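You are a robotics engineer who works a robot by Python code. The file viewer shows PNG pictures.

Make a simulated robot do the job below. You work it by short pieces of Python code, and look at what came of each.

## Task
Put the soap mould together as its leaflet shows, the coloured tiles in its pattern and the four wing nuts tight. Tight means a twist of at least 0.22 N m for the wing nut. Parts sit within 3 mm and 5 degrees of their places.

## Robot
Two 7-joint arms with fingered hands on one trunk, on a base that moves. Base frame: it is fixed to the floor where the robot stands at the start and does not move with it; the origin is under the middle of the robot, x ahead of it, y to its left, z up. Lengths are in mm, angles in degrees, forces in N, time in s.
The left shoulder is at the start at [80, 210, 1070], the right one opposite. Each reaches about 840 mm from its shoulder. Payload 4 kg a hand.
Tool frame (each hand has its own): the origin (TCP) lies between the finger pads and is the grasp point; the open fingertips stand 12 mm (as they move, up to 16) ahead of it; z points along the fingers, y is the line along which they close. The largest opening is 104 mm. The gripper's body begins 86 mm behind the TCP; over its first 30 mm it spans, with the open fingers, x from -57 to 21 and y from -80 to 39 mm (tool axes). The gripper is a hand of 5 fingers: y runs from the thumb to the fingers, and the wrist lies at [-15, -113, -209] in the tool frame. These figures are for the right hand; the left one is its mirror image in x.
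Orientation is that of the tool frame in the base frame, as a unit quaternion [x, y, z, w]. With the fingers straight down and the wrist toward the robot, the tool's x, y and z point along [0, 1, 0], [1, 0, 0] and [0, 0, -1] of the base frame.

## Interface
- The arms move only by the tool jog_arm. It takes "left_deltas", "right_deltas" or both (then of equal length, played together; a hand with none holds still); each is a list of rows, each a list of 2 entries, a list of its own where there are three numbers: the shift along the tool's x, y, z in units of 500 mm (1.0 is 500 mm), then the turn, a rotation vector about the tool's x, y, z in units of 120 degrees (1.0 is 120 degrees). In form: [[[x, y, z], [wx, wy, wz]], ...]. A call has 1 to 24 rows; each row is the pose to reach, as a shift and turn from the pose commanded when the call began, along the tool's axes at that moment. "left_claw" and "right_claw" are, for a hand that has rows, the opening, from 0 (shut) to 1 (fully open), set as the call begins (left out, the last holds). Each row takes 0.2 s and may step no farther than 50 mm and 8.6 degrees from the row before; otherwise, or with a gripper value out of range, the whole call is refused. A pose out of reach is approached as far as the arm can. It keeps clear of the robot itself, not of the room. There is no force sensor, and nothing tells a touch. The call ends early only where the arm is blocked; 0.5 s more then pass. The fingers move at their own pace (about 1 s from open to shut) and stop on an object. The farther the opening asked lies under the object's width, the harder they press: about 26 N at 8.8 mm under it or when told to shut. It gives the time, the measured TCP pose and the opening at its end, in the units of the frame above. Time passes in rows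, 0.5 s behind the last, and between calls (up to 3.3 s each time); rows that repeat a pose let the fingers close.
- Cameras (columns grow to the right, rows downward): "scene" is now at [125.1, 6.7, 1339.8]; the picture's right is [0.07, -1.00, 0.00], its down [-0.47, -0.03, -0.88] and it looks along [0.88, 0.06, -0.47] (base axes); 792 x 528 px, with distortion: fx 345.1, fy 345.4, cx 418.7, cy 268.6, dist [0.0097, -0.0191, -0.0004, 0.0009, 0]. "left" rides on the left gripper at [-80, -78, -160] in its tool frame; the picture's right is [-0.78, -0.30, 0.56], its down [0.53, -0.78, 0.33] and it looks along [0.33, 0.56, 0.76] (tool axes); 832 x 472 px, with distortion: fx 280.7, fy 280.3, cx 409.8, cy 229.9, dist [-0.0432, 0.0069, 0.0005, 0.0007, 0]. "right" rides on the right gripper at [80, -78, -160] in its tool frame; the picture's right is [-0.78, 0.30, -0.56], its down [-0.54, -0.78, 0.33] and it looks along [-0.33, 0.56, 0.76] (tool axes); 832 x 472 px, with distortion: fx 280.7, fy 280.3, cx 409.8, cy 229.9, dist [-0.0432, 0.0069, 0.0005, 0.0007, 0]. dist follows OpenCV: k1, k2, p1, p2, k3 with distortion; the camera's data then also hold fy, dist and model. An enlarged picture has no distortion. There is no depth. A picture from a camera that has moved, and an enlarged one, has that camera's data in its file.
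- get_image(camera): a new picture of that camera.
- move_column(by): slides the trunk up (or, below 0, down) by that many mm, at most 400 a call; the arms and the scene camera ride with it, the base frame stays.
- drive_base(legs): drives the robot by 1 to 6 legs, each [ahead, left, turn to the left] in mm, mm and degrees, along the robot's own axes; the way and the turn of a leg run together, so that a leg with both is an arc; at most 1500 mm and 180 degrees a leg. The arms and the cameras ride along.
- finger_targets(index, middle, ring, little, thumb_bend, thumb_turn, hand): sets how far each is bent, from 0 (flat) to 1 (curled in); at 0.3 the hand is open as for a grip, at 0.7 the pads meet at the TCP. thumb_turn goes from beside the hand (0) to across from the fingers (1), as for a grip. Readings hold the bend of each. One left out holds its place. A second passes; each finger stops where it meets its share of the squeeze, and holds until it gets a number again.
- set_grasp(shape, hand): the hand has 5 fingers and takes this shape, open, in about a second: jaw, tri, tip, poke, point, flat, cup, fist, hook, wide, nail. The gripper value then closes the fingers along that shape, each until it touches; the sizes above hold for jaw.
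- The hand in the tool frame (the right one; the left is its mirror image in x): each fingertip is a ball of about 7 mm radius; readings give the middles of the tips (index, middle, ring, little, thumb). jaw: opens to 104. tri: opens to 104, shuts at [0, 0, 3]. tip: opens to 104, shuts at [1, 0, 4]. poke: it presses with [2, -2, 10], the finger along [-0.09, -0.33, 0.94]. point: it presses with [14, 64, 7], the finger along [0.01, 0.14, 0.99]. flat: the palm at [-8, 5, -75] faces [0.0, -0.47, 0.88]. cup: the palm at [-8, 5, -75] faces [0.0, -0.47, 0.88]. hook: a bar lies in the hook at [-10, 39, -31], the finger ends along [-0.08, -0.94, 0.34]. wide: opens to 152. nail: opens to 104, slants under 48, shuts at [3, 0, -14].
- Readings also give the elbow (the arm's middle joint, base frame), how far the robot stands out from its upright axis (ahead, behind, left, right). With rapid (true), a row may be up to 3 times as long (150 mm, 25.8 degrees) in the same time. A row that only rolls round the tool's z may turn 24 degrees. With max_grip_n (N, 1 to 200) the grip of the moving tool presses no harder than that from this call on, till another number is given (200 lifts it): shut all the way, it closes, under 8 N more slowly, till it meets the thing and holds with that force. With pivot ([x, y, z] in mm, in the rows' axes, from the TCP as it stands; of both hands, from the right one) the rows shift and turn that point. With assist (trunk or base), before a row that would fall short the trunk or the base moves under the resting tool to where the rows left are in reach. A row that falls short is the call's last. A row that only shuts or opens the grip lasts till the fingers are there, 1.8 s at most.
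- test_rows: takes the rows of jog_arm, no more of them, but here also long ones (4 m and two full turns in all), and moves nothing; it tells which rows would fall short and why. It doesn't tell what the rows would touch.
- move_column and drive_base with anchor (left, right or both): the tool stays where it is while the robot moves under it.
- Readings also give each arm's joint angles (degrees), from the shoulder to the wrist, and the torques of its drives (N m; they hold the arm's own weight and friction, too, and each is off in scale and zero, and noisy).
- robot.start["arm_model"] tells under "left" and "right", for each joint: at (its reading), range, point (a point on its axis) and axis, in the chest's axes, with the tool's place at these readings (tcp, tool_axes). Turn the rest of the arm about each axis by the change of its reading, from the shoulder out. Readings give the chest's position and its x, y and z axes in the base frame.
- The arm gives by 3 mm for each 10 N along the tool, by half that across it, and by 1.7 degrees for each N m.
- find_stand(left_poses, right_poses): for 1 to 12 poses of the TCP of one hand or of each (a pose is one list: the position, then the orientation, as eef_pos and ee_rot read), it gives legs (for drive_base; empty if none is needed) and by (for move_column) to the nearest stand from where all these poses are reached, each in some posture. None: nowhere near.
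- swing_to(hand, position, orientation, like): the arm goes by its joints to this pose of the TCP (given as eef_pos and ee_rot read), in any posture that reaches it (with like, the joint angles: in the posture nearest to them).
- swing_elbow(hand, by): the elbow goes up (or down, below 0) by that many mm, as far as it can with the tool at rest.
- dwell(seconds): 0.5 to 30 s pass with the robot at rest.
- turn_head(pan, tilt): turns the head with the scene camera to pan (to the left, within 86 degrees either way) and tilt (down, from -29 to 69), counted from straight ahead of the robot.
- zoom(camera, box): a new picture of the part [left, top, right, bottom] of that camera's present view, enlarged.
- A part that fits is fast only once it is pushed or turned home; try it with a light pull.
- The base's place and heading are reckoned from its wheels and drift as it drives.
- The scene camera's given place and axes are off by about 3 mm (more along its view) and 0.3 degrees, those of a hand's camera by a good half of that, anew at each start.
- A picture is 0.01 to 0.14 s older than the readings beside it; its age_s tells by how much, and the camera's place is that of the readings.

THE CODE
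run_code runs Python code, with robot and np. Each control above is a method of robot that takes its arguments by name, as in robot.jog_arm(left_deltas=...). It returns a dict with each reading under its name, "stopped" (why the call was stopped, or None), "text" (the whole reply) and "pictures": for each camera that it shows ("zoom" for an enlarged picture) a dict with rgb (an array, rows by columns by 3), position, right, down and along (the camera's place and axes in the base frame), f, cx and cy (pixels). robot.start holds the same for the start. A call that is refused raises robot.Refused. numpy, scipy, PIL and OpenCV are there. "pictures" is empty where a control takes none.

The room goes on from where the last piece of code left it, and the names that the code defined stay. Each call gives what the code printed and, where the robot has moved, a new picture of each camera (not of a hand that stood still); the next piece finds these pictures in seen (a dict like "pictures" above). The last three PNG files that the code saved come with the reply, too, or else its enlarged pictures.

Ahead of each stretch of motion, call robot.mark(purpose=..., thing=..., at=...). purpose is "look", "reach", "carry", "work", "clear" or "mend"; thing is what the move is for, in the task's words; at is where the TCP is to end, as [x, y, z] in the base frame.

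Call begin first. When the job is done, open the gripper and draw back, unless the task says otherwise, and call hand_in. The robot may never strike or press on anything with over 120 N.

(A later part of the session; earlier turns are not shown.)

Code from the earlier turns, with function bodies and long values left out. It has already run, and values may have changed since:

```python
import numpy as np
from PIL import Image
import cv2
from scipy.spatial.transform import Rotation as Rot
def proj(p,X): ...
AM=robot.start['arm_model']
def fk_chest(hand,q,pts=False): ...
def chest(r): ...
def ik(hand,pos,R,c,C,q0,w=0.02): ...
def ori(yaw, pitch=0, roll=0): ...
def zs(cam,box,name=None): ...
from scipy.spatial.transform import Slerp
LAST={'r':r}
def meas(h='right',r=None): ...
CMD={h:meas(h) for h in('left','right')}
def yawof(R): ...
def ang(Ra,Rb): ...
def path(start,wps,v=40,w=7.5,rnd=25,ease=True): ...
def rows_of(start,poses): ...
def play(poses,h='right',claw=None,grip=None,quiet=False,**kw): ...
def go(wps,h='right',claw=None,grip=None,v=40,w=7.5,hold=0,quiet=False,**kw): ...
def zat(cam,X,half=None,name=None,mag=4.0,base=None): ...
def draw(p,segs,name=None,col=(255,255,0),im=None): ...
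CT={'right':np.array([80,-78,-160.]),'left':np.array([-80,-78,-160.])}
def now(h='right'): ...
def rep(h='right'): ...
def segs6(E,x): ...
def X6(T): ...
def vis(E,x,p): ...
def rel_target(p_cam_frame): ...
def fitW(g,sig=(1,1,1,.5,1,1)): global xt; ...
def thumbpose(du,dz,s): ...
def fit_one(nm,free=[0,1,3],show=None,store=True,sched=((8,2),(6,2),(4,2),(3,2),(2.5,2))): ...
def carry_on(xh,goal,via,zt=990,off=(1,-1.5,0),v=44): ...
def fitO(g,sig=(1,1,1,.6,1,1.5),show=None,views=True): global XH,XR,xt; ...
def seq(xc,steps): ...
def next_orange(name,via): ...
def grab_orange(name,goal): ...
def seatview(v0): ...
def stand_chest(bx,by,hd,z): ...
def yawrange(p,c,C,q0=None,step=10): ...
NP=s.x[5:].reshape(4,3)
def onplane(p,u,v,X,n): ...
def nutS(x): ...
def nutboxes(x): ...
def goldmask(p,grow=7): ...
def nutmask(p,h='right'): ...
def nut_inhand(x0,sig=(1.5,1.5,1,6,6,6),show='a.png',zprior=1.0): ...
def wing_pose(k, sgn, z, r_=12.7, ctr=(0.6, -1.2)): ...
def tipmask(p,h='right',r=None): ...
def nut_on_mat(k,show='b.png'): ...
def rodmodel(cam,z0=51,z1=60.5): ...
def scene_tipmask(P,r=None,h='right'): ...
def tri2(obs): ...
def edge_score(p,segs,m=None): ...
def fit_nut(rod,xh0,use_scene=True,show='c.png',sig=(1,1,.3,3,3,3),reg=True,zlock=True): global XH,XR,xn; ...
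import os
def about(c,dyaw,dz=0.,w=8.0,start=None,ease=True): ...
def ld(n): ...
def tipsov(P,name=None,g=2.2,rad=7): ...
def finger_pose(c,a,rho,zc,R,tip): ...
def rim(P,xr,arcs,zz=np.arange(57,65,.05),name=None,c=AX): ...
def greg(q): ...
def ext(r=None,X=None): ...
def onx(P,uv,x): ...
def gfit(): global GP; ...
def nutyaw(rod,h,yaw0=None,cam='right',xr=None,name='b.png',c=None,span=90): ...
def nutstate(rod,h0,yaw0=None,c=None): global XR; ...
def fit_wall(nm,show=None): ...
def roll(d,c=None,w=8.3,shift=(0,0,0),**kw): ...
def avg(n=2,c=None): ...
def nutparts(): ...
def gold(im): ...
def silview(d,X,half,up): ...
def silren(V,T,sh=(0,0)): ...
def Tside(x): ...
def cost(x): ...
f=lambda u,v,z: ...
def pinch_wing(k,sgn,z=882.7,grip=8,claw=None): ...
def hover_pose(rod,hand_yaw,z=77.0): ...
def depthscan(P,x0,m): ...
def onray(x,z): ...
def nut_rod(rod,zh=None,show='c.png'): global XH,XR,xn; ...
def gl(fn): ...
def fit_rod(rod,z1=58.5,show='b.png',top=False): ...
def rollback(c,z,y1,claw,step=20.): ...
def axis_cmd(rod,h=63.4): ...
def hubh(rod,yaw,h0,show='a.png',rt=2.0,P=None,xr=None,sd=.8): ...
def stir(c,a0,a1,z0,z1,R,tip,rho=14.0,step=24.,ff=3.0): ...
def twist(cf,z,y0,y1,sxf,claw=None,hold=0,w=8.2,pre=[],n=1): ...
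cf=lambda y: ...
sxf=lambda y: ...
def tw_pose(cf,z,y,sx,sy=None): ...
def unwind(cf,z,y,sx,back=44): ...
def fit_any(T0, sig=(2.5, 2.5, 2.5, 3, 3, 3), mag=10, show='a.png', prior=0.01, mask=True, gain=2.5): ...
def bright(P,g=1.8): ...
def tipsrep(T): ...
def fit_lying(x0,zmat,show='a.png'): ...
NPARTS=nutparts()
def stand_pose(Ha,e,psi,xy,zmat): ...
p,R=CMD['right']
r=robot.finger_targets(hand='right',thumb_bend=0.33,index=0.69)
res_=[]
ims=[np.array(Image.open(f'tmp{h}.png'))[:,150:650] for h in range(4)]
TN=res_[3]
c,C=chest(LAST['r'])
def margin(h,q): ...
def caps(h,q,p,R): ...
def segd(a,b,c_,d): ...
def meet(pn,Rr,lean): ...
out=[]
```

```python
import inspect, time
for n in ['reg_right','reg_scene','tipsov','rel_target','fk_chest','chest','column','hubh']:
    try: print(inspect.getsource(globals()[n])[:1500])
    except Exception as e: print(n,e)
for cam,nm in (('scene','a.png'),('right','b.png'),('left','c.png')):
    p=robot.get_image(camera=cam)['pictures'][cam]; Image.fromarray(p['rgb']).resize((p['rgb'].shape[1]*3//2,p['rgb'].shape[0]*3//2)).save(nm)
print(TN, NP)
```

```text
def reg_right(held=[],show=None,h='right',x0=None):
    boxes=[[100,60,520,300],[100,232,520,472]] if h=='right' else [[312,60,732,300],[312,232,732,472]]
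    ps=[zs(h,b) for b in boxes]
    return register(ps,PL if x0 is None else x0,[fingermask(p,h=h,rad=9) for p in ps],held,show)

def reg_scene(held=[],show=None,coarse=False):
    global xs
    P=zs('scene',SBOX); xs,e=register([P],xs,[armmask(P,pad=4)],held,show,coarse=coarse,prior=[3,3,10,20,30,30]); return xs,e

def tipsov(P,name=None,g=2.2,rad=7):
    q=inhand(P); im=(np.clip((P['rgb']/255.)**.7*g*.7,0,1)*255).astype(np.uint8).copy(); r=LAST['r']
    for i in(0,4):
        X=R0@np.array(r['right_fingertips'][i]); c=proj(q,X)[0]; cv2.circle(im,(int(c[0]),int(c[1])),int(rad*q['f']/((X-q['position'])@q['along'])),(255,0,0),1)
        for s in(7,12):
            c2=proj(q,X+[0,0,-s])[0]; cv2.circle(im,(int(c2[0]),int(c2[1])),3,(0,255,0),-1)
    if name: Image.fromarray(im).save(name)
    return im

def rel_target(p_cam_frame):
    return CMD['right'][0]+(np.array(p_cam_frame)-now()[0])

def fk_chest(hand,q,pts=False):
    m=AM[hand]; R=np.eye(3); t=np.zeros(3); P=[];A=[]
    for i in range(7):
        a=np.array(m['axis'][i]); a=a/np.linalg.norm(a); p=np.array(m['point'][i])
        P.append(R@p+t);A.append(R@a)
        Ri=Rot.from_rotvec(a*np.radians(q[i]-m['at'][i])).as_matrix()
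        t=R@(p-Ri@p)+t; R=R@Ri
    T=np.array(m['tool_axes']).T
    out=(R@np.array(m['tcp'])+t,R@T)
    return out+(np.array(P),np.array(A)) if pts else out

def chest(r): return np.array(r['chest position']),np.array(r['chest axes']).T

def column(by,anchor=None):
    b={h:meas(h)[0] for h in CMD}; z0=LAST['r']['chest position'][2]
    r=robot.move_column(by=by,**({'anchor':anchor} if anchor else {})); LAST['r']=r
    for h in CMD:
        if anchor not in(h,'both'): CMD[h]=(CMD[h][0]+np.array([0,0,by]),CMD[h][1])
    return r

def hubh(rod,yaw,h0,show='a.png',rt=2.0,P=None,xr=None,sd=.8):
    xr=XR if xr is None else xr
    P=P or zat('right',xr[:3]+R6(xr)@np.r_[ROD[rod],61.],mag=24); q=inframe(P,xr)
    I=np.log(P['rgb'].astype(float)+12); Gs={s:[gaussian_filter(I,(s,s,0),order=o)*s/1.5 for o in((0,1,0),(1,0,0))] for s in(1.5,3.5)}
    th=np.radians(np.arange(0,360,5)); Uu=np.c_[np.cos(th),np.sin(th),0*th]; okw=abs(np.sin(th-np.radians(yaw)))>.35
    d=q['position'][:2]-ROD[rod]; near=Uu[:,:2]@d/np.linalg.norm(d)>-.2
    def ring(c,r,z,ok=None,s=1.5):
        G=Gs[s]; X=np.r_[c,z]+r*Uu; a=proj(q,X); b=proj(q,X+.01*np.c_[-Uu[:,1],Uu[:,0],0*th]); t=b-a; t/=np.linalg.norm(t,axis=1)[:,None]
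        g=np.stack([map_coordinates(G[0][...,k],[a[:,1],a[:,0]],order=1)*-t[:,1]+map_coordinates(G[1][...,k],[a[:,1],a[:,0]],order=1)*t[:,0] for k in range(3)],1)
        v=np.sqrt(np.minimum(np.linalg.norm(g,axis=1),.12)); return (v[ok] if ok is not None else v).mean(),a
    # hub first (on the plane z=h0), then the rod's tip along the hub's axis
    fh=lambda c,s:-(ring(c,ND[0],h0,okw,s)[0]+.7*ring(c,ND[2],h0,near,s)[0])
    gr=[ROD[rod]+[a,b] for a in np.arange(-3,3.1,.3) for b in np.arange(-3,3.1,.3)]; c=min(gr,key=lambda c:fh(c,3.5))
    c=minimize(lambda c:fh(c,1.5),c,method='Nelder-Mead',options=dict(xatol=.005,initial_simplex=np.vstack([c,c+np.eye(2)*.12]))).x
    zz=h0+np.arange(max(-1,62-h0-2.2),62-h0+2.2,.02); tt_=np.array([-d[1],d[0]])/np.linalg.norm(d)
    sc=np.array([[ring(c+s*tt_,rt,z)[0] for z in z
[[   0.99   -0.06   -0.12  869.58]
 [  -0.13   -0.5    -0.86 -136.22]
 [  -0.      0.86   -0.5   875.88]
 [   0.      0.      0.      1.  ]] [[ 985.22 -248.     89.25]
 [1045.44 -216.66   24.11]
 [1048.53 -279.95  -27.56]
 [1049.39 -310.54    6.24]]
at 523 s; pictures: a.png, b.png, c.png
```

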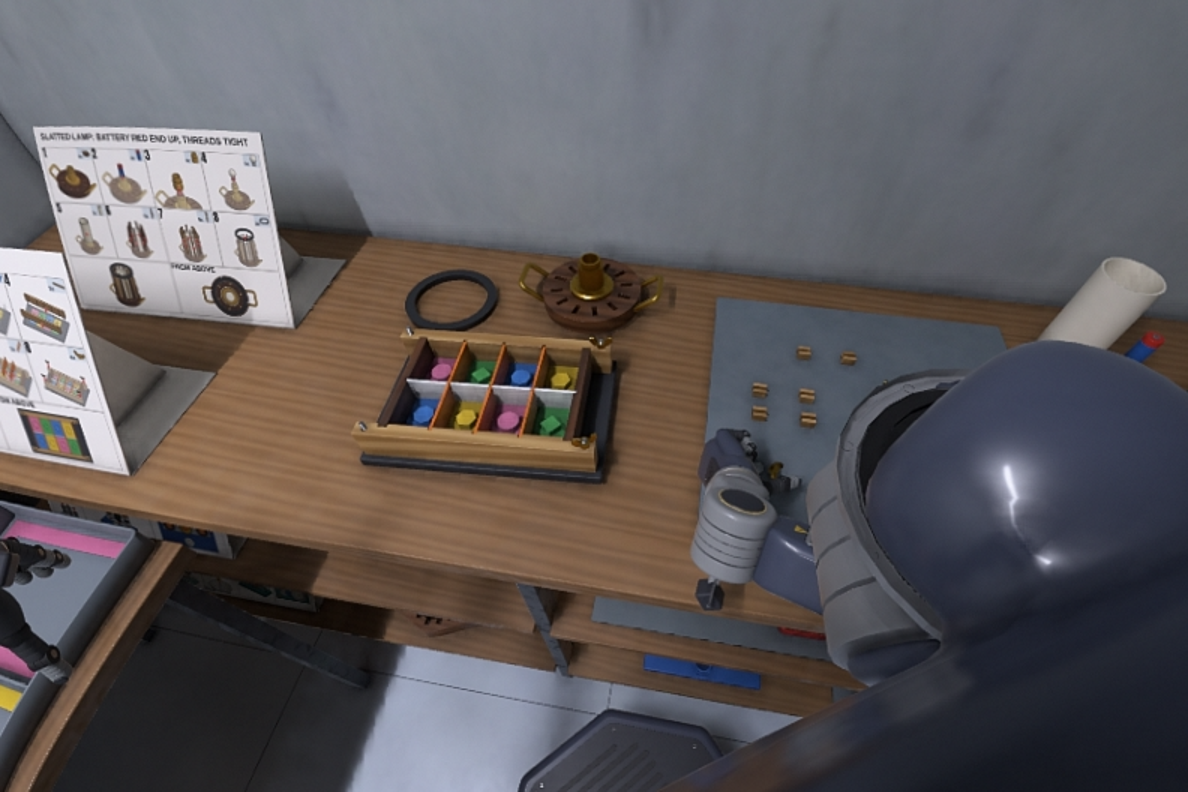

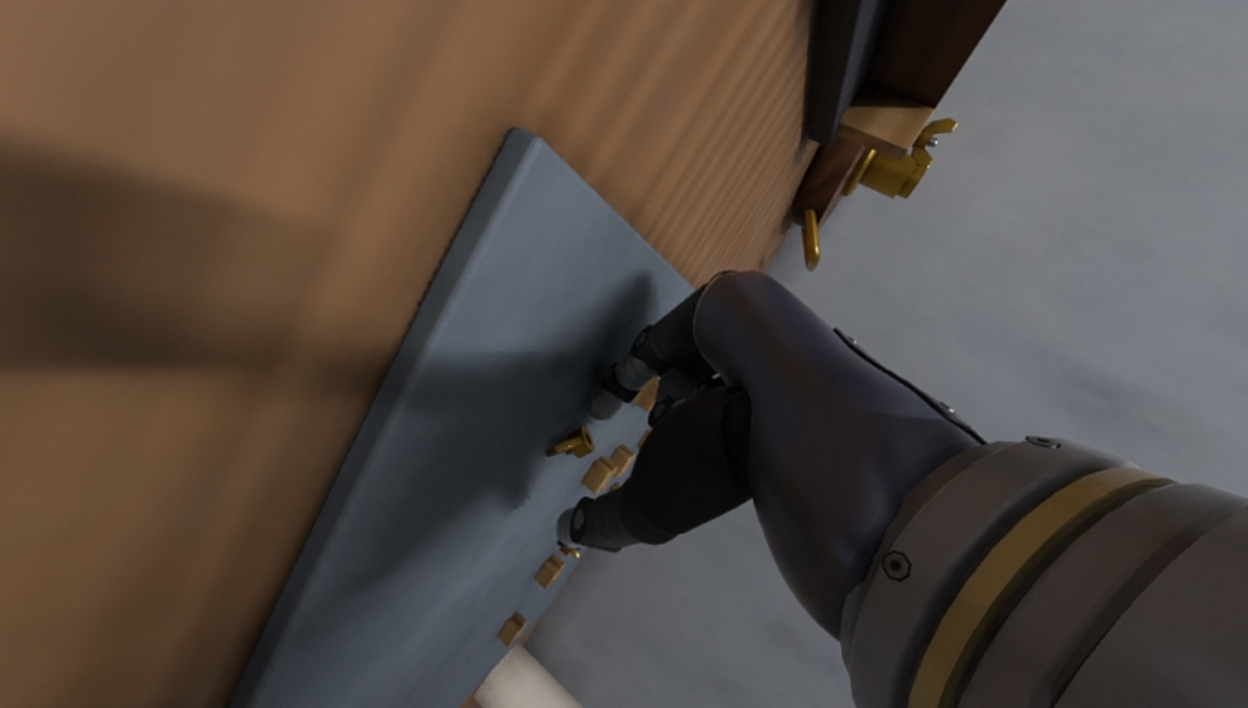

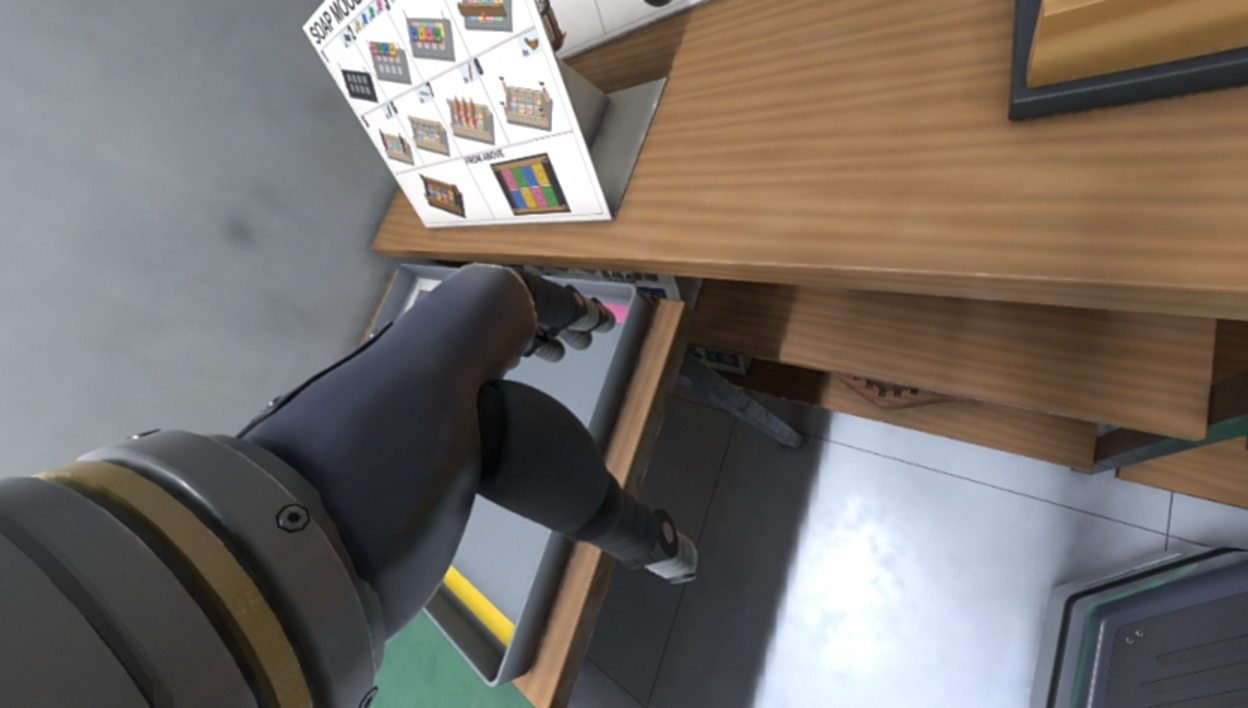

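```python
c,C=chest(LAST['r'])
a=TN[:3,2]; hd=np.degrees(np.arctan2(a[1],a[0])); Rp=ori(hd+180,0,30); MID=np.array([-.2,-.4,3.2])
tgt=TN[:3,3]-3.95*a+0.8*np.r_[a[:2]/np.linalg.norm(a[:2]),0]; tgt[2]=869.3+9
pp=tgt-Rp@MID; print(pp,hd)
pn=np.array([820,-70,925.])
for yw,pt in((0,-45),(-30,-65),(30,-45),(15,-45)):
    Rr=ori(yw,pt,30); pr,pl,Rl=meet(pn,Rr,30)
    psR=path(CMD['right'],[(CMD['right'][0]+[0,0,25],CMD['right'][1]),(pp+[0,0,20],Rp),(pr,Rr)]); psL=path(CMD['left'],[(pl-Rl[:,2]*120,Rl),(pl,Rl)])
    n=20; sub=lambda ps:[ps[int(round(i))] for i in np.linspace(0,len(ps)-1,n+1)[1:]]
    t=robot.test_rows(right_deltas=rows_of(CMD['right'],sub(psR)),left_deltas=rows_of(CMD['left'],sub(psL)))
    print(yw,pt,len(psR),len(psL),t['text'][:600]); print(Rl.round(2))
def yawrangeL(p,c,C,step=10):
    sh=c+C@np.array([77,210,0]); y0=np.degrees(np.arctan2(p[1]-sh[1],p[0]-sh[0]))
    q,e=ik('left',p,ori(y0),c,C,np.array([-10,30,0,70,0,-75,0.]),w=.1)
    if e>3: return None
    out=[]
    for s in(-1,1):
        qq=q.copy(); y=y0
        while abs(y-y0)<200:
            q2,e=ik('left',p,ori(y+s*step),c,C,qq,w=.1)
            if e>2 or q2[3]<15: break
            qq=q2;y+=s*step
        out.append(round(y))
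    return out
for st in((377,-69),(368,110),(362,160)):
    cc,CC=stand_chest(*st,49.3,1255); print(st,yawrangeL(np.array([768.6,404,945]),cc,CC),yawrange(np.array([768.6,404,945]),cc,CC),yawrange(np.array([942.6,430.3,945]),cc,CC))
print(AM['left']['range'])
```

```text
[ 871.39 -133.43  881.17] -97.65022279627772
0 -45 26 20 every row is in reach
left fingertips at the last pose, as now bent (base frame): [[858.0, -64.0, 970.0], [860.0, -47.0, 970.0], [857.0, -30.0, 973.0], [842.0, -15.0, 985.0], [775.0, -58.0, 888.0]]
right fingertips at the last pose, as now bent (base frame): [[829.0, -66.0, 915.0], [851.0, -105.0, 955.0], [849.0, -123.0, 956.0], [848.0, -135.0, 956.0], [788.0, -73.0, 951.0]]
[[-0.    0.71  0.71]
 [ 1.   -0.    0.  ]
 [ 0.    0.71 -0.71]]
-30 -65 31 20 every row is in reach
left fingertips at the last pose, as now bent (base frame): [[867.0, -91.0, 954.0], [877.0, -77.0, 953.0], [885.0, -62.0, 957.0], [883.0, -43.0, 973.0], [778.0, -32.0, 905.0]]
right fingertips at the last pose, as now bent (base frame): [[825.0, -70.0, 911.0], [836.0, -121.0, 942.0], [825.0, -136.0, 943.0], [818.0, -145.0, 944.0], [798.0, -62.0, 960.0]]
[[ 0.5   0.78  0.37]
 [ 0.87 -0.45 -0.21]
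 [-0.    0.42 -0.91]]
30 -45 23 21 every row is in reach
left fingertips at the last pose, as now bent (base frame): [[849.0, -46.0, 970.0], [842.0, -30.0, 970.0], [832.0, -17.0, 973.0], [811.0, -11.0, 984.0], [774.0, -82.0, 887.0]]
right fingertips at the last pose, as now bent (base frame): [[827.0, -60.0, 915.0], [866.0, -83.0, 955.0], [873.0, -100.0, 956.0], [877.0, -111.0, 956.0], [794.0, -87.0, 951.0]]
[[-0.5   0.61  0.61]
 [ 0.87  0.35  0.35]
 [ 0.    0.71 -0.71]]
15 -45 25 21 every row is in reach
left fingertips at the last pose, as now bent (base frame): [[855.0, -54.0, 970.0], [852.0, -38.0, 970.0], [846.0, -22.0, 973.0], [827.0, -11.0, 984.0], [773.0, -70.0, 887.0]]
right fingertips at the last pose, as now bent (base frame): [[828.0, -63.0, 915.0], [860.0, -95.0, 955.0], [862.0, -113.0, 956.0], [864.0, -125.0, 956.0], [790.0, -80.0, 951.0]]
[[-0.26  0.68  0.68]
 [ 0.97  0.18  0.18]
 [ 0.    0.71 -0.71]]
(377, -69) [-51, 119] [-18, 142] [18, 78]
(368, 110) [-100, 130] [-127, 263] [-63, 147]
(362, 160) [-105, 125] [-142, 258] [-87, 153]
[[-107.0, 107.0], [-66.0, 124.0], [-147.0, 147.0], [2.0, 147.0], [-164.0, 164.0], [-115.0, 115.0], [-172.0, 172.0]]
at 523 s; pictures: scene
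```

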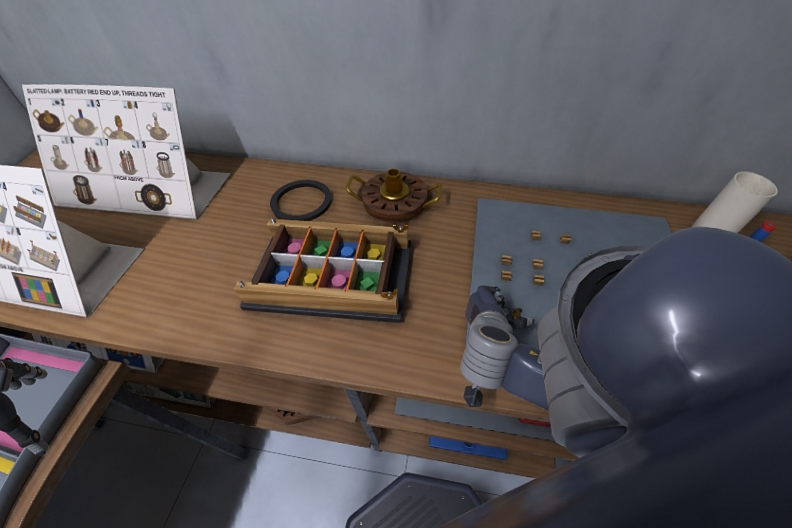

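```python
robot.mark(purpose='mend',thing='wing nut lying on its side',at=pp.round(0).tolist())
p0,R0c=CMD['right']
Rm=Slerp([0,1],Rot.from_matrix([R0c,Rp]))
r=go([(p0+[0,0,16],Rm(.04).as_matrix(),12),(np.r_[(p0[:2]+pp[:2])/2,908],Rm(.5).as_matrix()),(pp+[0,0,20],Rp)],claw=0.23,grip=8)
print(r['right_shape'],r['right_fingertips'])
TN=fit_lying([*TN[:3,3],hd],869.3)
print(TN)
```

```text
right t=527.0 cam-tcp [ 869.75 -130.36  901.9 ] yaw 82.3 errcam [-1.64  3.07  0.73] errmeas [-1.59  2.53 -0.47] rot [ 0.19 -0.12 -0.09] grip 23.0 q [-70, -51, 98, 79, 97, -97, -54] tq [0.06, -8.98, 3.81, 3.94, 0.71, -0.15, 0.01] 
tip [[-0.6, 19.6, 4.1], [-9.3, -3.7, -47.0], [-25.1, -7.3, -55.9], [-35.8, -8.4, -62.0], [-0.1, -20.0, 3.1]]
[ 867.89 -135.68  875.17    1.3     0.      0.  ] 0.22 0.56 81
[[   0.99   -0.06   -0.1   867.89]
 [  -0.11   -0.49   -0.86 -135.68]
 [  -0.      0.87   -0.5   875.17]
 [   0.      0.      0.      1.  ]]
at 527 s; pictures: scene, right, a.png
```

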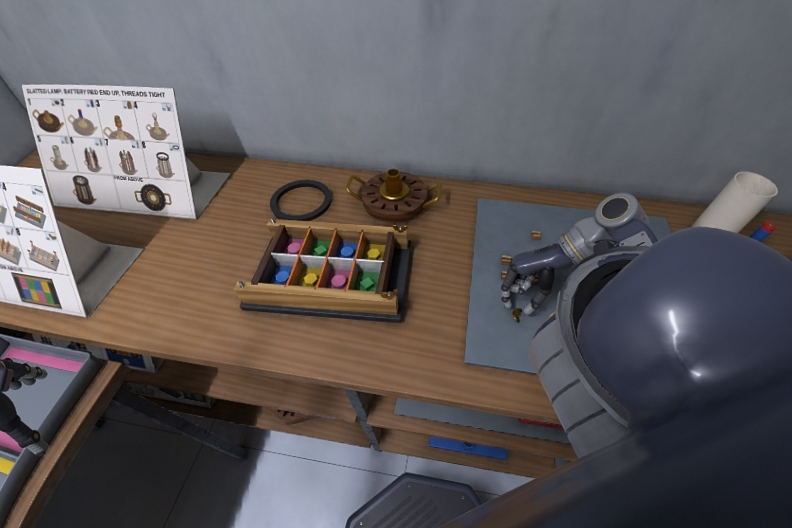

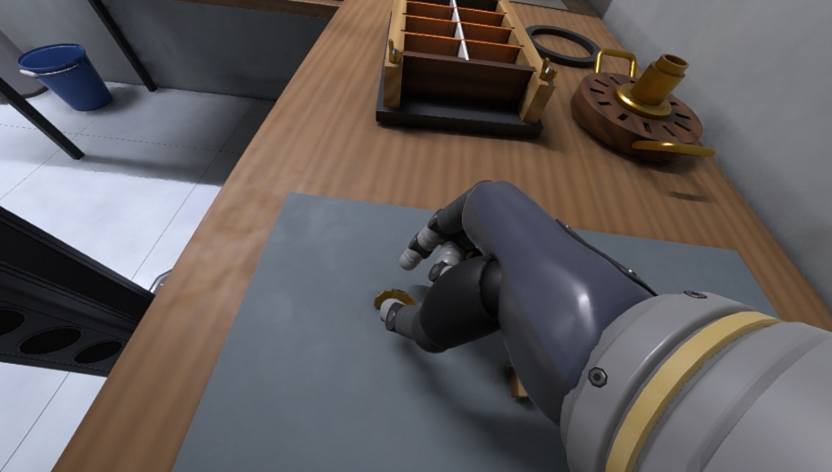

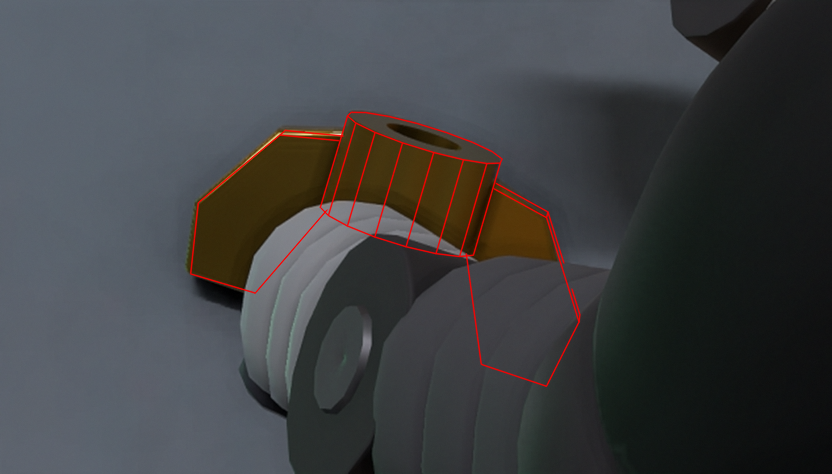

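```python
a=TN[:3,2]; hd=np.degrees(np.arctan2(a[1],a[0])); Rp=ori(hd+180,0,30)
tgt=TN[:3,3]-3.95*a+0.8*np.r_[a[:2]/np.linalg.norm(a[:2]),0]; tgt[2]=869.3+9
pp=rel_target(tgt-Rp@MID); print(pp, ext()[1])
r=go([(pp+[0,0,12],Rp,8),(pp+[0,0,3],Rp,9),(pp,Rp,4)])
print(r['right_fingertips'],ext()[1])
TN2=fit_lying([*TN[:3,3],hd],869.3); p,R=now(); print('nut in tool',R.T@(TN2[:3,3]-p), 'mid world',p+R@MID,'tgt',tgt)
```

```text
[ 871.28 -135.89  880.44] [-0.28  0.73 -1.62  0.01 -0.03  0.03]
right t=528.1 cam-tcp [ 870.01 -132.83  882.26] yaw 83.5 errcam [-1.27  3.06  1.82] errmeas [-1.38  1.59  1.66] rot [ 0.02 -0.06 -0.11] grip 23.0 q [-71, -50, 97, 76, 95, -96, -57] tq [-0.84, -8.55, 2.64, 3.04, 0.32, -0.05, -0.15] 
[[-0.6, 19.6, 4.1], [-9.3, -3.7, -47.0], [-25.1, -7.3, -55.9], [-35.8, -8.4, -62.0], [-0.1, -20.0, 3.1]] [-0.46  1.5  -6.15  0.03  0.01  0.14]
[ 868.49 -135.74  875.17   -0.16   -0.     -0.  ] 0.26 0.73 145
nut in tool [-2.52 -3.07  6.74] mid world [ 868.55 -133.06  879.39] tgt [ 868.18 -133.07  878.3 ]
at 528 s; pictures: scene, right, a.png
```

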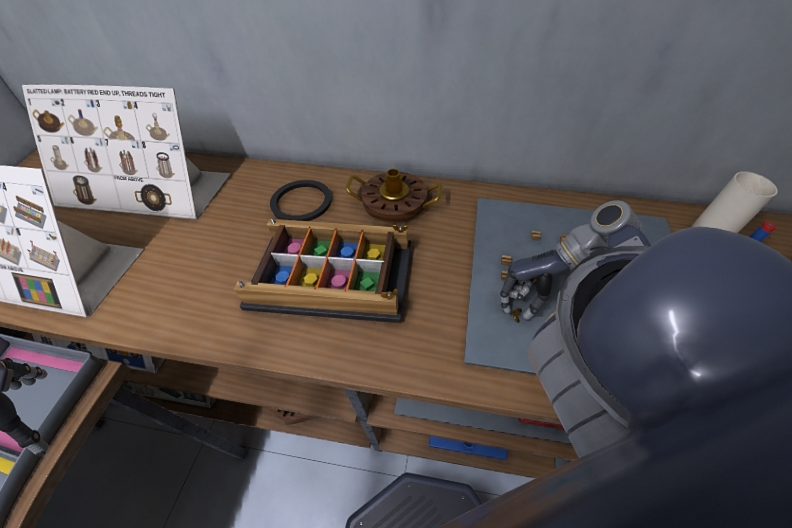

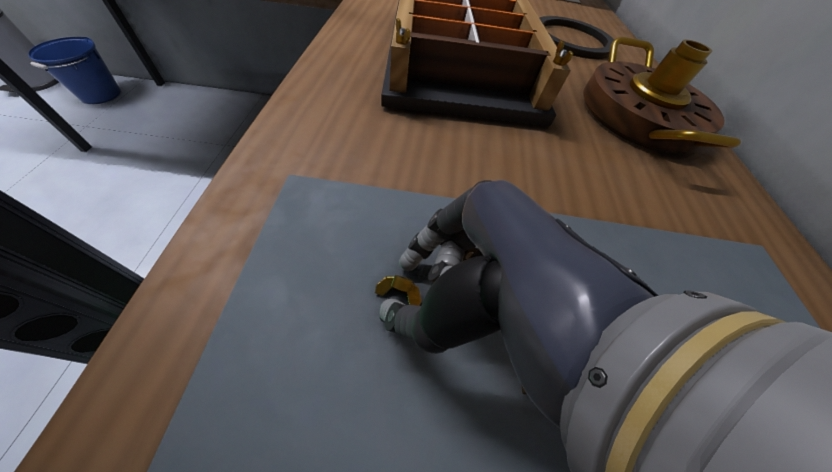

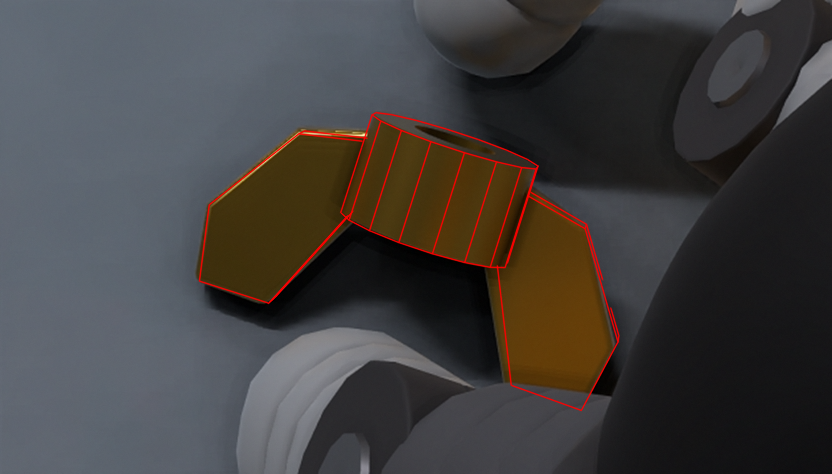

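```python
r=play([CMD['right']],claw=0,grip=8); print(r['right_fingertips'],r['right_grip_width'],ext()[1])
p,R=now(); w=R@np.array([.85,0,.53]); zz=-R[:,1]; T0=np.eye(4); T0[:3,:3]=np.c_[w,np.cross(zz,w),zz]; T0[:3,3]=p+R@np.array([.5,-5,3.8])
Tn=fit_any(T0,sig=(2,2,2,8,8,8))
print('origin tool',R.T@(Tn[:3,3]-p),'axis',R.T@Tn[:3,2],'wing',R.T@Tn[:3,0])
```

```text
right t=529.4 cam-tcp [ 868.49 -133.1   882.22] yaw 83.6 errcam [-2.79  2.79  1.79] errmeas [-3.08  2.89 -0.24] rot [ 0.06  0.07 -0.02] grip 5.9 q [-70, -50, 97, 76, 95, -96, -57] tq [0.15, -8.26, 3.35, 3.64, 0.59, -0.01, -0.09] 
[[1.7, 8.1, 3.6], [-8.7, -4.1, -49.0], [-25.1, -7.3, -55.9], [-35.5, -8.4, -63.2], [1.0, -9.7, 2.8]] 5.9 [-0.13  1.34 -3.81  0.05 -0.03  0.06]
fit [-0.36 -0.28  0.43 11.21 -5.75 -0.7 ] 0.15 0.44 92 origin [ 865.92 -138.27  879.48] axis heading,elev [-94.4  -5.5] span elev -13.1
origin tool [ 0.35 -5.43  3.37] axis [-0.08 -0.99  0.06] wing [ 0.73 -0.01  0.69]
at 529 s; pictures: scene, right, a.png
```

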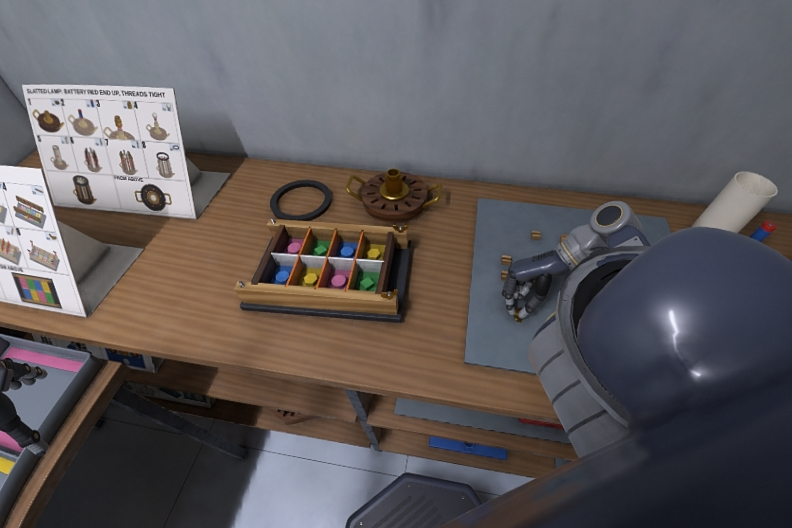

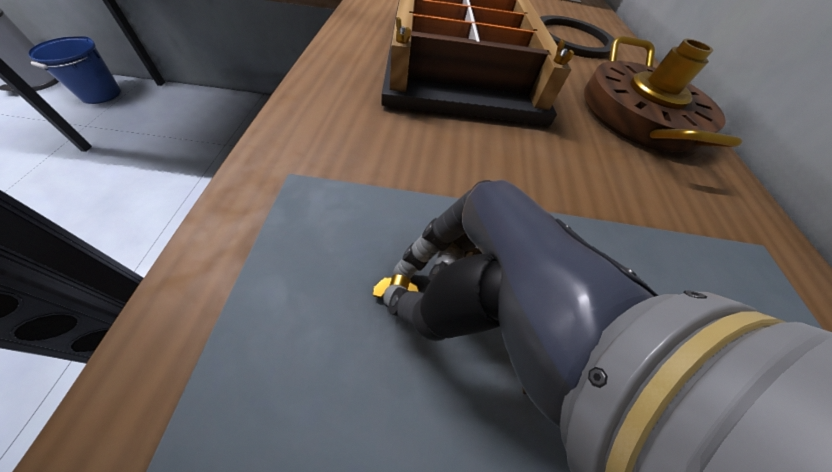

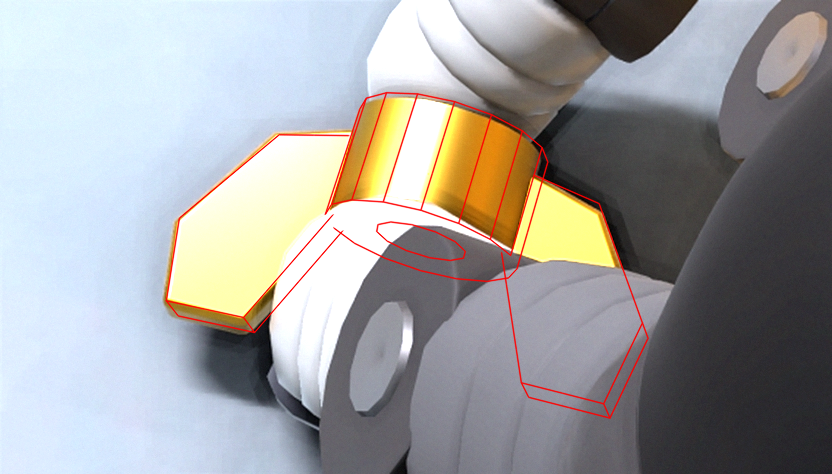

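```python
c,C=chest(LAST['r']); qR0=np.array(LAST['r']['right_joint angles']); qL0=np.array(LAST['r']['left_joint angles'])
def follow(h,start,wps,q0):
    ps=path(start,wps); q=q0.copy(); m=999; E=0
    for p,R in ps[::2]+[ps[-1]]:
        q,e=ik(h,p,R,c,C,q,w=.15); m=min(m,margin(h,q)); E=max(E,e)
    return q,m,E,len(ps)
for pn in (np.array([830,-85,920.]),):
  for yw,pt,rl in((0,-45,30),(15,-45,30),(30,-45,30),(0,-45,42),(15,-45,42),(0,-55,30),(-15,-55,30),(15,-55,20),(15,-35,30)):
    Rr=ori(yw,pt,rl); pr,pl,Rl=meet(pn,Rr,42)
    qr,mr,er,nr=follow('right',CMD['right'],[(CMD['right'][0]+[0,0,20],CMD['right'][1]),(pr,Rr)],qR0)
    ql,ml,el,nl=follow('left',CMD['left'],[(pl-Rl[:,2]*100,Rl),(pl,Rl)],qL0)
    d=min(segd(a_[0],a_[1],b_[0],b_[1])-a_[2]-b_[2] for a_ in caps('right',qr,pr,Rr) for b_ in caps('left',ql,pl,Rl))
    lowL=min(min(a_[0][2],a_[1][2])-a_[2] for a_ in caps('left',ql,pl,Rl)); lowR=min(min(a_[0][2],a_[1][2])-a_[2] for a_ in caps('right',qr,pr,Rr))
    print(yw,pt,rl,qr.round(),round(mr),round(er,1),nr,'|',ql.round(),round(ml),round(el,1),nl,'gap',round(d),'low',round(lowR),round(lowL))
```

```text
0 -45 30 [-57. -47.  90. 107.  70. -92.  52.] 14 0.2 14 | [ 55. -56. -77.  70. -47.  13.  -4.] 6 1.4 20 gap 95 low 969 925
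15 -45 30 [-66. -51.  91. 101.  76. -94.  41.] 14 0.1 13 | [  62.  -38. -122.   59. -118.  -43.  100.] 13 1.5 21 gap 72 low 969 925
30 -45 30 [-74. -55.  92.  97.  79. -96.  30.] 11 0.2 11 | [  75.  -44. -146.   40. -108.  -70.  107.] 1 0.7 21 gap 52 low 969 925
0 -45 42 [-46. -43.  86. 107.  74. -88.  50.] 14 0.2 15 | [ 55. -42. -94.  73. -29.   2. -13.] 13 1.4 20 gap 100 low 957 929
15 -45 42 [-58. -48.  90. 100.  80. -90.  40.] 14 0.1 13 | [  72.  -28. -145.   64.  -96.  -42.   84.] 2 0.8 21 gap 82 low 957 922
0 -55 30 [-64. -51.  90.  99.  79. -95.  55.] 14 0.1 15 | [-41.  40. -71.  73. -32. -65.  90.] 15 0.7 21 gap 90 low 961 945
-15 -55 30 [-54. -47.  88. 105.  74. -93.  65.] 14 0.1 17 | [-30.  35. -69.  78. -28. -44.  75.] 16 0.6 20 gap 100 low 961 945
15 -55 20 [ -80.  -57.   92.   93.   79. -100.   43.] 9 0.2 13 | [-59.  48. -65.  58. -28. -87. 108.] 9 0.6 21 gap 57 low 967 944
15 -35 30 [-58. -46.  90. 109.  69. -90.  36.] 14 0.2 12 | [  73.  -31. -146.   52. -117.  -54.  115.] 1 1.0 21 gap 74 low 975 896
at 529 s; pictures: none, as the robot has not moved
```

```python
def play2(pr_,pl_,rc=None,lc=None,grip=None):
    n=max(len(pr_),len(pl_)); pr_=pr_+[pr_[-1]]*(n-len(pr_)); pl_=pl_+[pl_[-1]]*(n-len(pl_))
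    for i in range(0,n,24):
        a=dict(right_deltas=rows_of(CMD['right'],pr_[i:i+24]),left_deltas=rows_of(CMD['left'],pl_[i:i+24]))
        if i==0:
            if rc is not None: a['right_claw']=float(rc)
            if lc is not None: a['left_claw']=float(lc)
            if grip is not None: a['max_grip_n']=grip
        r=robot.jog_arm(**a); LAST['r']=r; CMD['right']=pr_[i:i+24][-1]; CMD['left']=pl_[i:i+24][-1]
        if r['stopped']:
            print('STOPPED',r['stopped']); CMD['right']=meas('right'); CMD['left']=meas('left'); raise RuntimeError('stopped')
    rep('right'); rep('left'); return r
pn=np.array([830,-85,920.]); Rr=ori(-15,-55,30); pr,pl,Rl=meet(pn,Rr,42)
p0,R0c=CMD['right']
psR=path(CMD['right'],[(p0+[0,0,14],R0c,9),(np.r_[p0[:2]*.8+pr[:2]*.2,915],Slerp([0,1],Rot.from_matrix([R0c,Rr]))(.15).as_matrix()),(pr,Rr)])
psL=path(CMD['left'],[(pl-Rl[:,2]*105,Rl),(pl-Rl[:,2]*60,Rl,30),(pl-Rl[:,2]*26,Rl,18)])
print(len(psR),len(psL)); n=len(psL); pr_=psR+[psR[-1]]*(n-len(psR))
t=robot.test_rows(right_deltas=rows_of(CMD['right'],pr_[:24]),left_deltas=rows_of(CMD['left'],psL[:24]))['text']; print(t)
print(np.array([p for p,R in psL[::3]]).round())
if t.startswith('every') and n<=24:
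    robot.mark(purpose='mend',thing='wing nut: pass it to the left hand to bring it upright',at=pl.round(0).tolist())
    LAST['r']=robot.set_grasp(shape='tip',hand='left')
    r=play2(psR,psL,lc=0.19); print(r['right_fingertips'],r['left_fingertips'],r['right_grip_width'])
```

```text
18 21
every row is in reach
left fingertips at the last pose, as now bent (base frame): [[862.0, -75.0, 977.0], [865.0, -59.0, 975.0], [865.0, -41.0, 977.0], [853.0, -24.0, 989.0], [765.0, -68.0, 911.0]]
right fingertips at the last pose, as now bent (base frame): [[836.0, -85.0, 908.0], [852.0, -125.0, 941.0], [845.0, -141.0, 943.0], [841.0, -154.0, 944.0], [826.0, -83.0, 923.0]]
[[ 480.  500. 1003.]
 [ 534.  395. 1004.]
 [ 589.  291. 1006.]
 [ 643.  186. 1007.]
 [ 698.   82. 1008.]
 [ 752.  -22. 1009.]
 [ 800.  -63.  965.]]
right t=535.7 cam-tcp [833.53 -86.57 916.63] yaw -15.0 errcam [-1.52  2.31  0.44] errmeas [-2.55  2.08  0.72] rot [-0.09 -0.06  0.09] grip 4.0 q [-53, -48, 86, 106, 75, -91, 66] tq [-0.28, -6.03, 3.61, 4.13, 0.36, 0.11, 0.0] 
left t=535.7 cam-tcp [816.31 -67.35 947.11] yaw -0.4 errcam [ 2.86 -0.26  2.49] errmeas [1.75 0.2  1.57] rot [-0.16 -0.07 -0.08] grip 22.5 q [-28, 33, -68, 84, -26, -47, 68] tq [-0.37, 7.47, 1.63, 5.17, -0.76, 0.46, 0.12] 
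[[1.2, 9.1, 3.7], [-7.3, -2.8, -54.6], [-24.7, -4.9, -61.5], [-36.6, -6.8, -66.8], [0.1, -9.8, 3.7]] [[0.2, 17.1, 3.9], [7.5, -4.2, -47.4], [25.3, -7.0, -55.6], [37.0, -7.7, -62.0], [-0.4, -17.3, 2.9]] 4.0
at 536 s; pictures: scene, right, left
```

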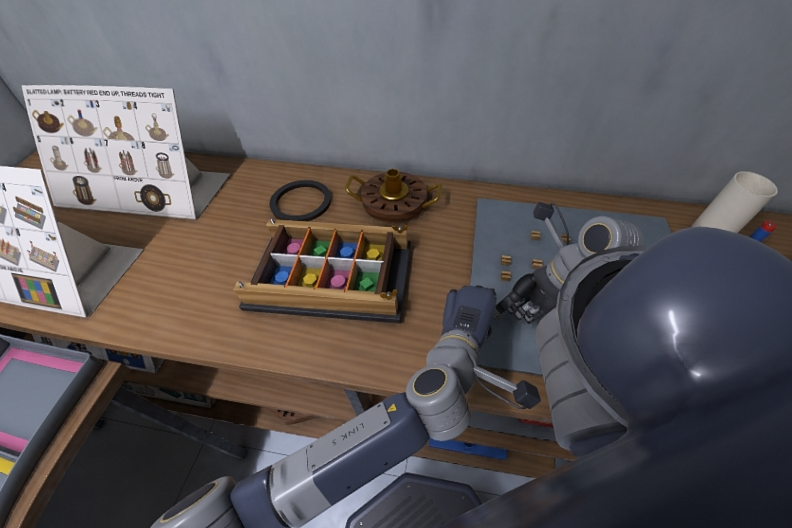

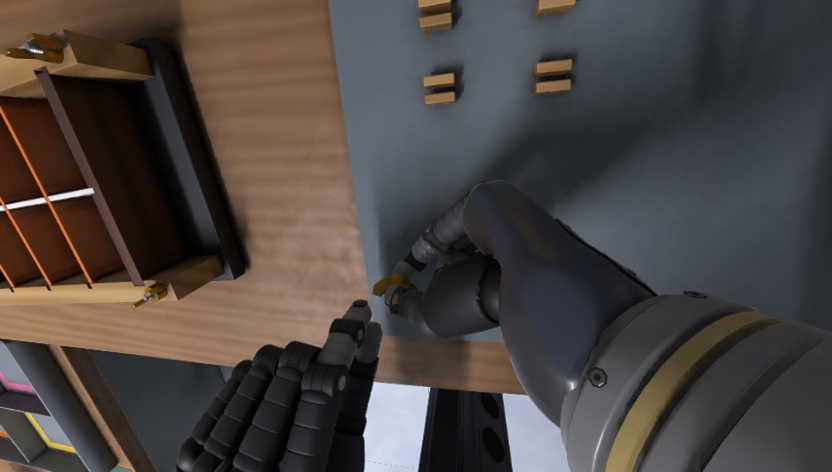

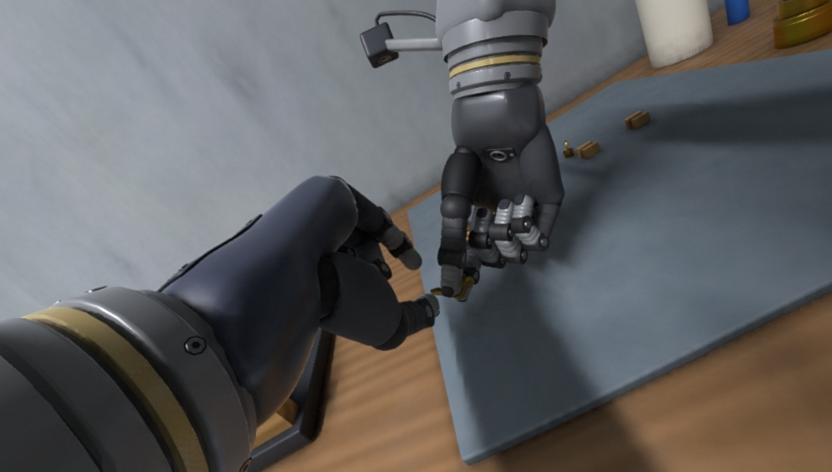

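```python
def balls(P,name=None,g=1.6,im=None,off={'left':np.zeros(3),'right':np.zeros(3)},rad=7):
    im=(np.clip((P['rgb']/255.)**.75*g,0,1)*255).astype(np.uint8).copy() if im is None else im; r=LAST['r']
    for h,col in(('right',(0,255,0)),('left',(0,200,255))):
        p,R=now(h)
        for i in(0,4):
            X=p+R@np.array(r[h+'_fingertips'][i])+off[h]; cc=proj(P,X)[0]
            cv2.circle(im,(int(round(cc[0])),int(round(cc[1]))),int(round(rad*P['f']/((X-P['position'])@P['along']))),col,1)
    if name: Image.fromarray(im).save(name)
    return im
p,R=now(); w=R@np.array([.8,0,.6]); zz=-R[:,1]; T0=np.eye(4); T0[:3,:3]=np.c_[w,np.cross(zz,w),zz]; T0[:3,3]=p+R@np.array([.5,-5.4,3.4])
Tn=fit_any(T0,sig=(2,2,2,8,8,8),show='c.png')
print('origin tool',R.T@(Tn[:3,3]-p),'axis',R.T@Tn[:3,2],'wing',R.T@Tn[:3,0])
for cam,nm in(('right','a.png'),('left','b.png')):
    P=zat(cam,Tn[:3,3]+Tn[:3,2]*12+Tn[:3,0]*6,mag=6); im=balls(P); x=X6(Tn); E=nutS(x)
    draw(P,segs6(E,x)[vis(E,x,P)>0],nm,col=(255,0,0),im=im)
```

```text
fit [ 0.57  0.94 -0.49 -0.21 -3.23 -1.45] 0.15 0.57 121 origin [828.54 -82.57 918.51] axis heading,elev [167.9  51.8] span elev -2.7
origin tool [ 0.39 -4.91  4.5 ] axis [-0.05 -1.    0.03] wing [ 0.8  -0.03  0.6 ]
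at 536 s; pictures: c.png, a.png, b.png
```

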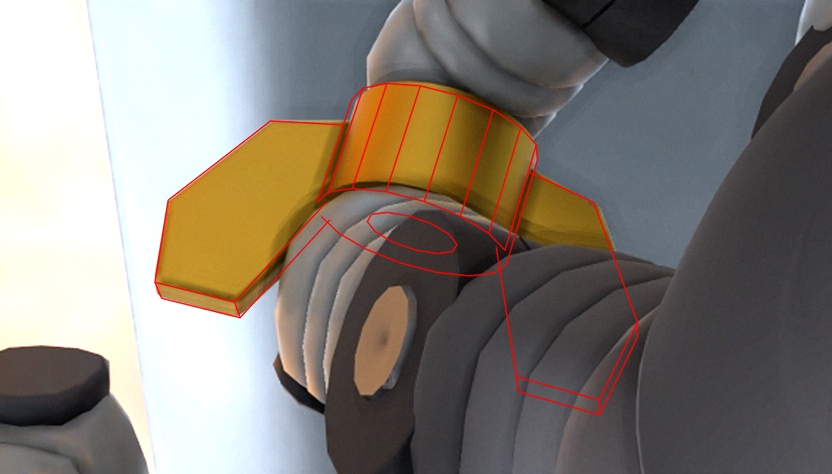

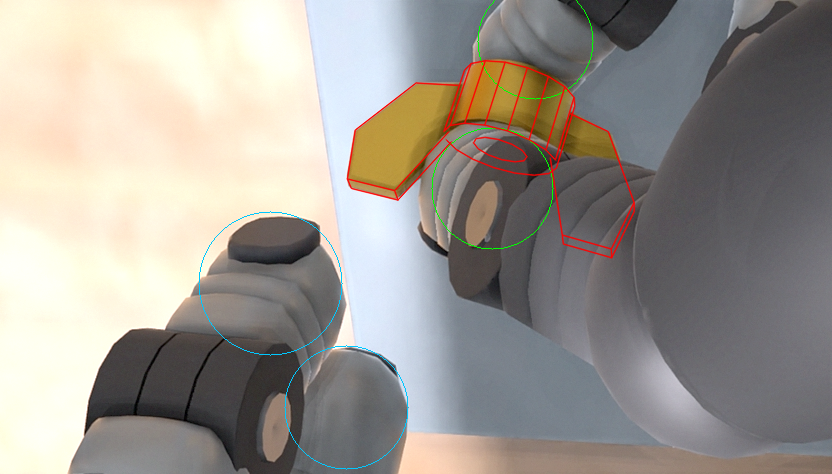

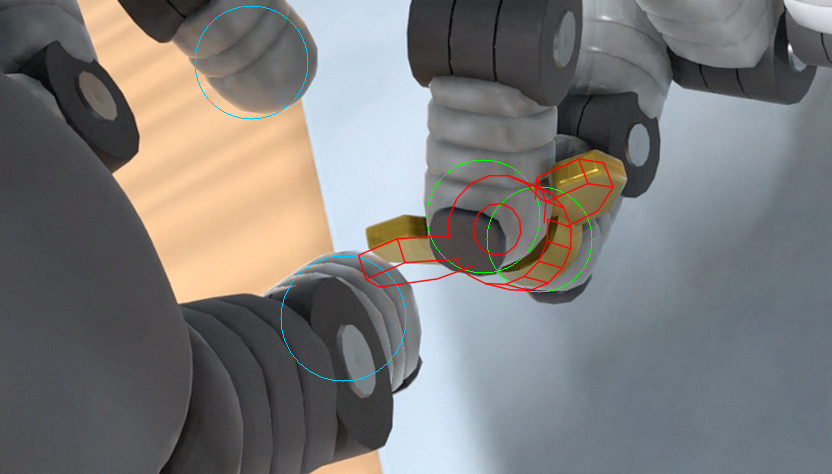

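```python
Pr=robot.get_image(camera='right')['pictures']['right']; d=Tn[:3,3]-np.array(Pr['position']); d/=np.linalg.norm(d)
o=Tn[:3,3]-1.2*d; w=Tn[:3,0]; ax=Tn[:3,2]; pl0,Rl0=now('left')
print('left frame vs nut',np.degrees(Rot.from_matrix(Rl0.T@np.c_[w,np.cross(-ax,w),-ax]).as_rotvec()))
Rw=np.c_[w,np.cross(-ax,w),-ax]; goal=o+13.2*w+2.8*ax-Rw@np.array([-.1,-.1,3.4])
Rl=Rw@Rl0.T@CMD['left'][1]; pl=CMD['left'][0]+goal-pl0; print('shift in left tool',Rl0.T@(goal-pl0))
robot.mark(purpose='mend',thing='wing nut: left hand takes its free wing',at=pl.round(0).tolist())
r=go([(pl-Rl[:,2]*16,Rl,8),(pl-Rl[:,2]*4,Rl,8),(pl,Rl,4)],h='left')
print(r['left_fingertips'],r['right_fingertips'],ext()[1])
for cam,nm in(('right','a.png'),('left','b.png')):
    P=zat(cam,Tn[:3,3]+Tn[:3,2]*3+Tn[:3,0]*6,mag=7); im=balls(P); x=X6(Tn); E=nutS(x)
    draw(P,segs6(E,x)[vis(E,x,P)>0],nm,col=(255,0,0),im=im)
pl1,Rl1=now('left'); print('nut in left tool',Rl1.T@(o-pl1))
```

```text
left frame vs nut [-3.3   1.46  5.28]
shift in left tool [ 2.33 -3.84 25.48]
left t=537.1 cam-tcp [826.63 -70.34 922.26] yaw -6.7 errcam [ 2.01 -1.71  0.92] errmeas [-0.02 -1.37  1.56] rot [-0.06 -0.09 -0.18] grip 22.5 q [-28, 32, -69, 78, -35, -39, 72] tq [-0.31, 8.01, 1.77, 5.04, -0.77, 0.46, 0.19] 
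[[0.2, 17.1, 3.9], [7.5, -4.2, -47.4], [25.3, -7.0, -55.6], [37.0, -7.7, -62.0], [-0.4, -17.3, 2.9]] [[1.2, 9.1, 3.7], [-7.3, -2.8, -54.6], [-24.7, -4.9, -61.5], [-36.6, -6.8, -66.8], [0.1, -9.8, 3.7]] [ 0.44  0.32 -0.9  -0.01 -0.01  0.08]
nut in left tool [-11.81   1.42   5.29]
at 537 s; pictures: scene, left, a.png, b.png
```

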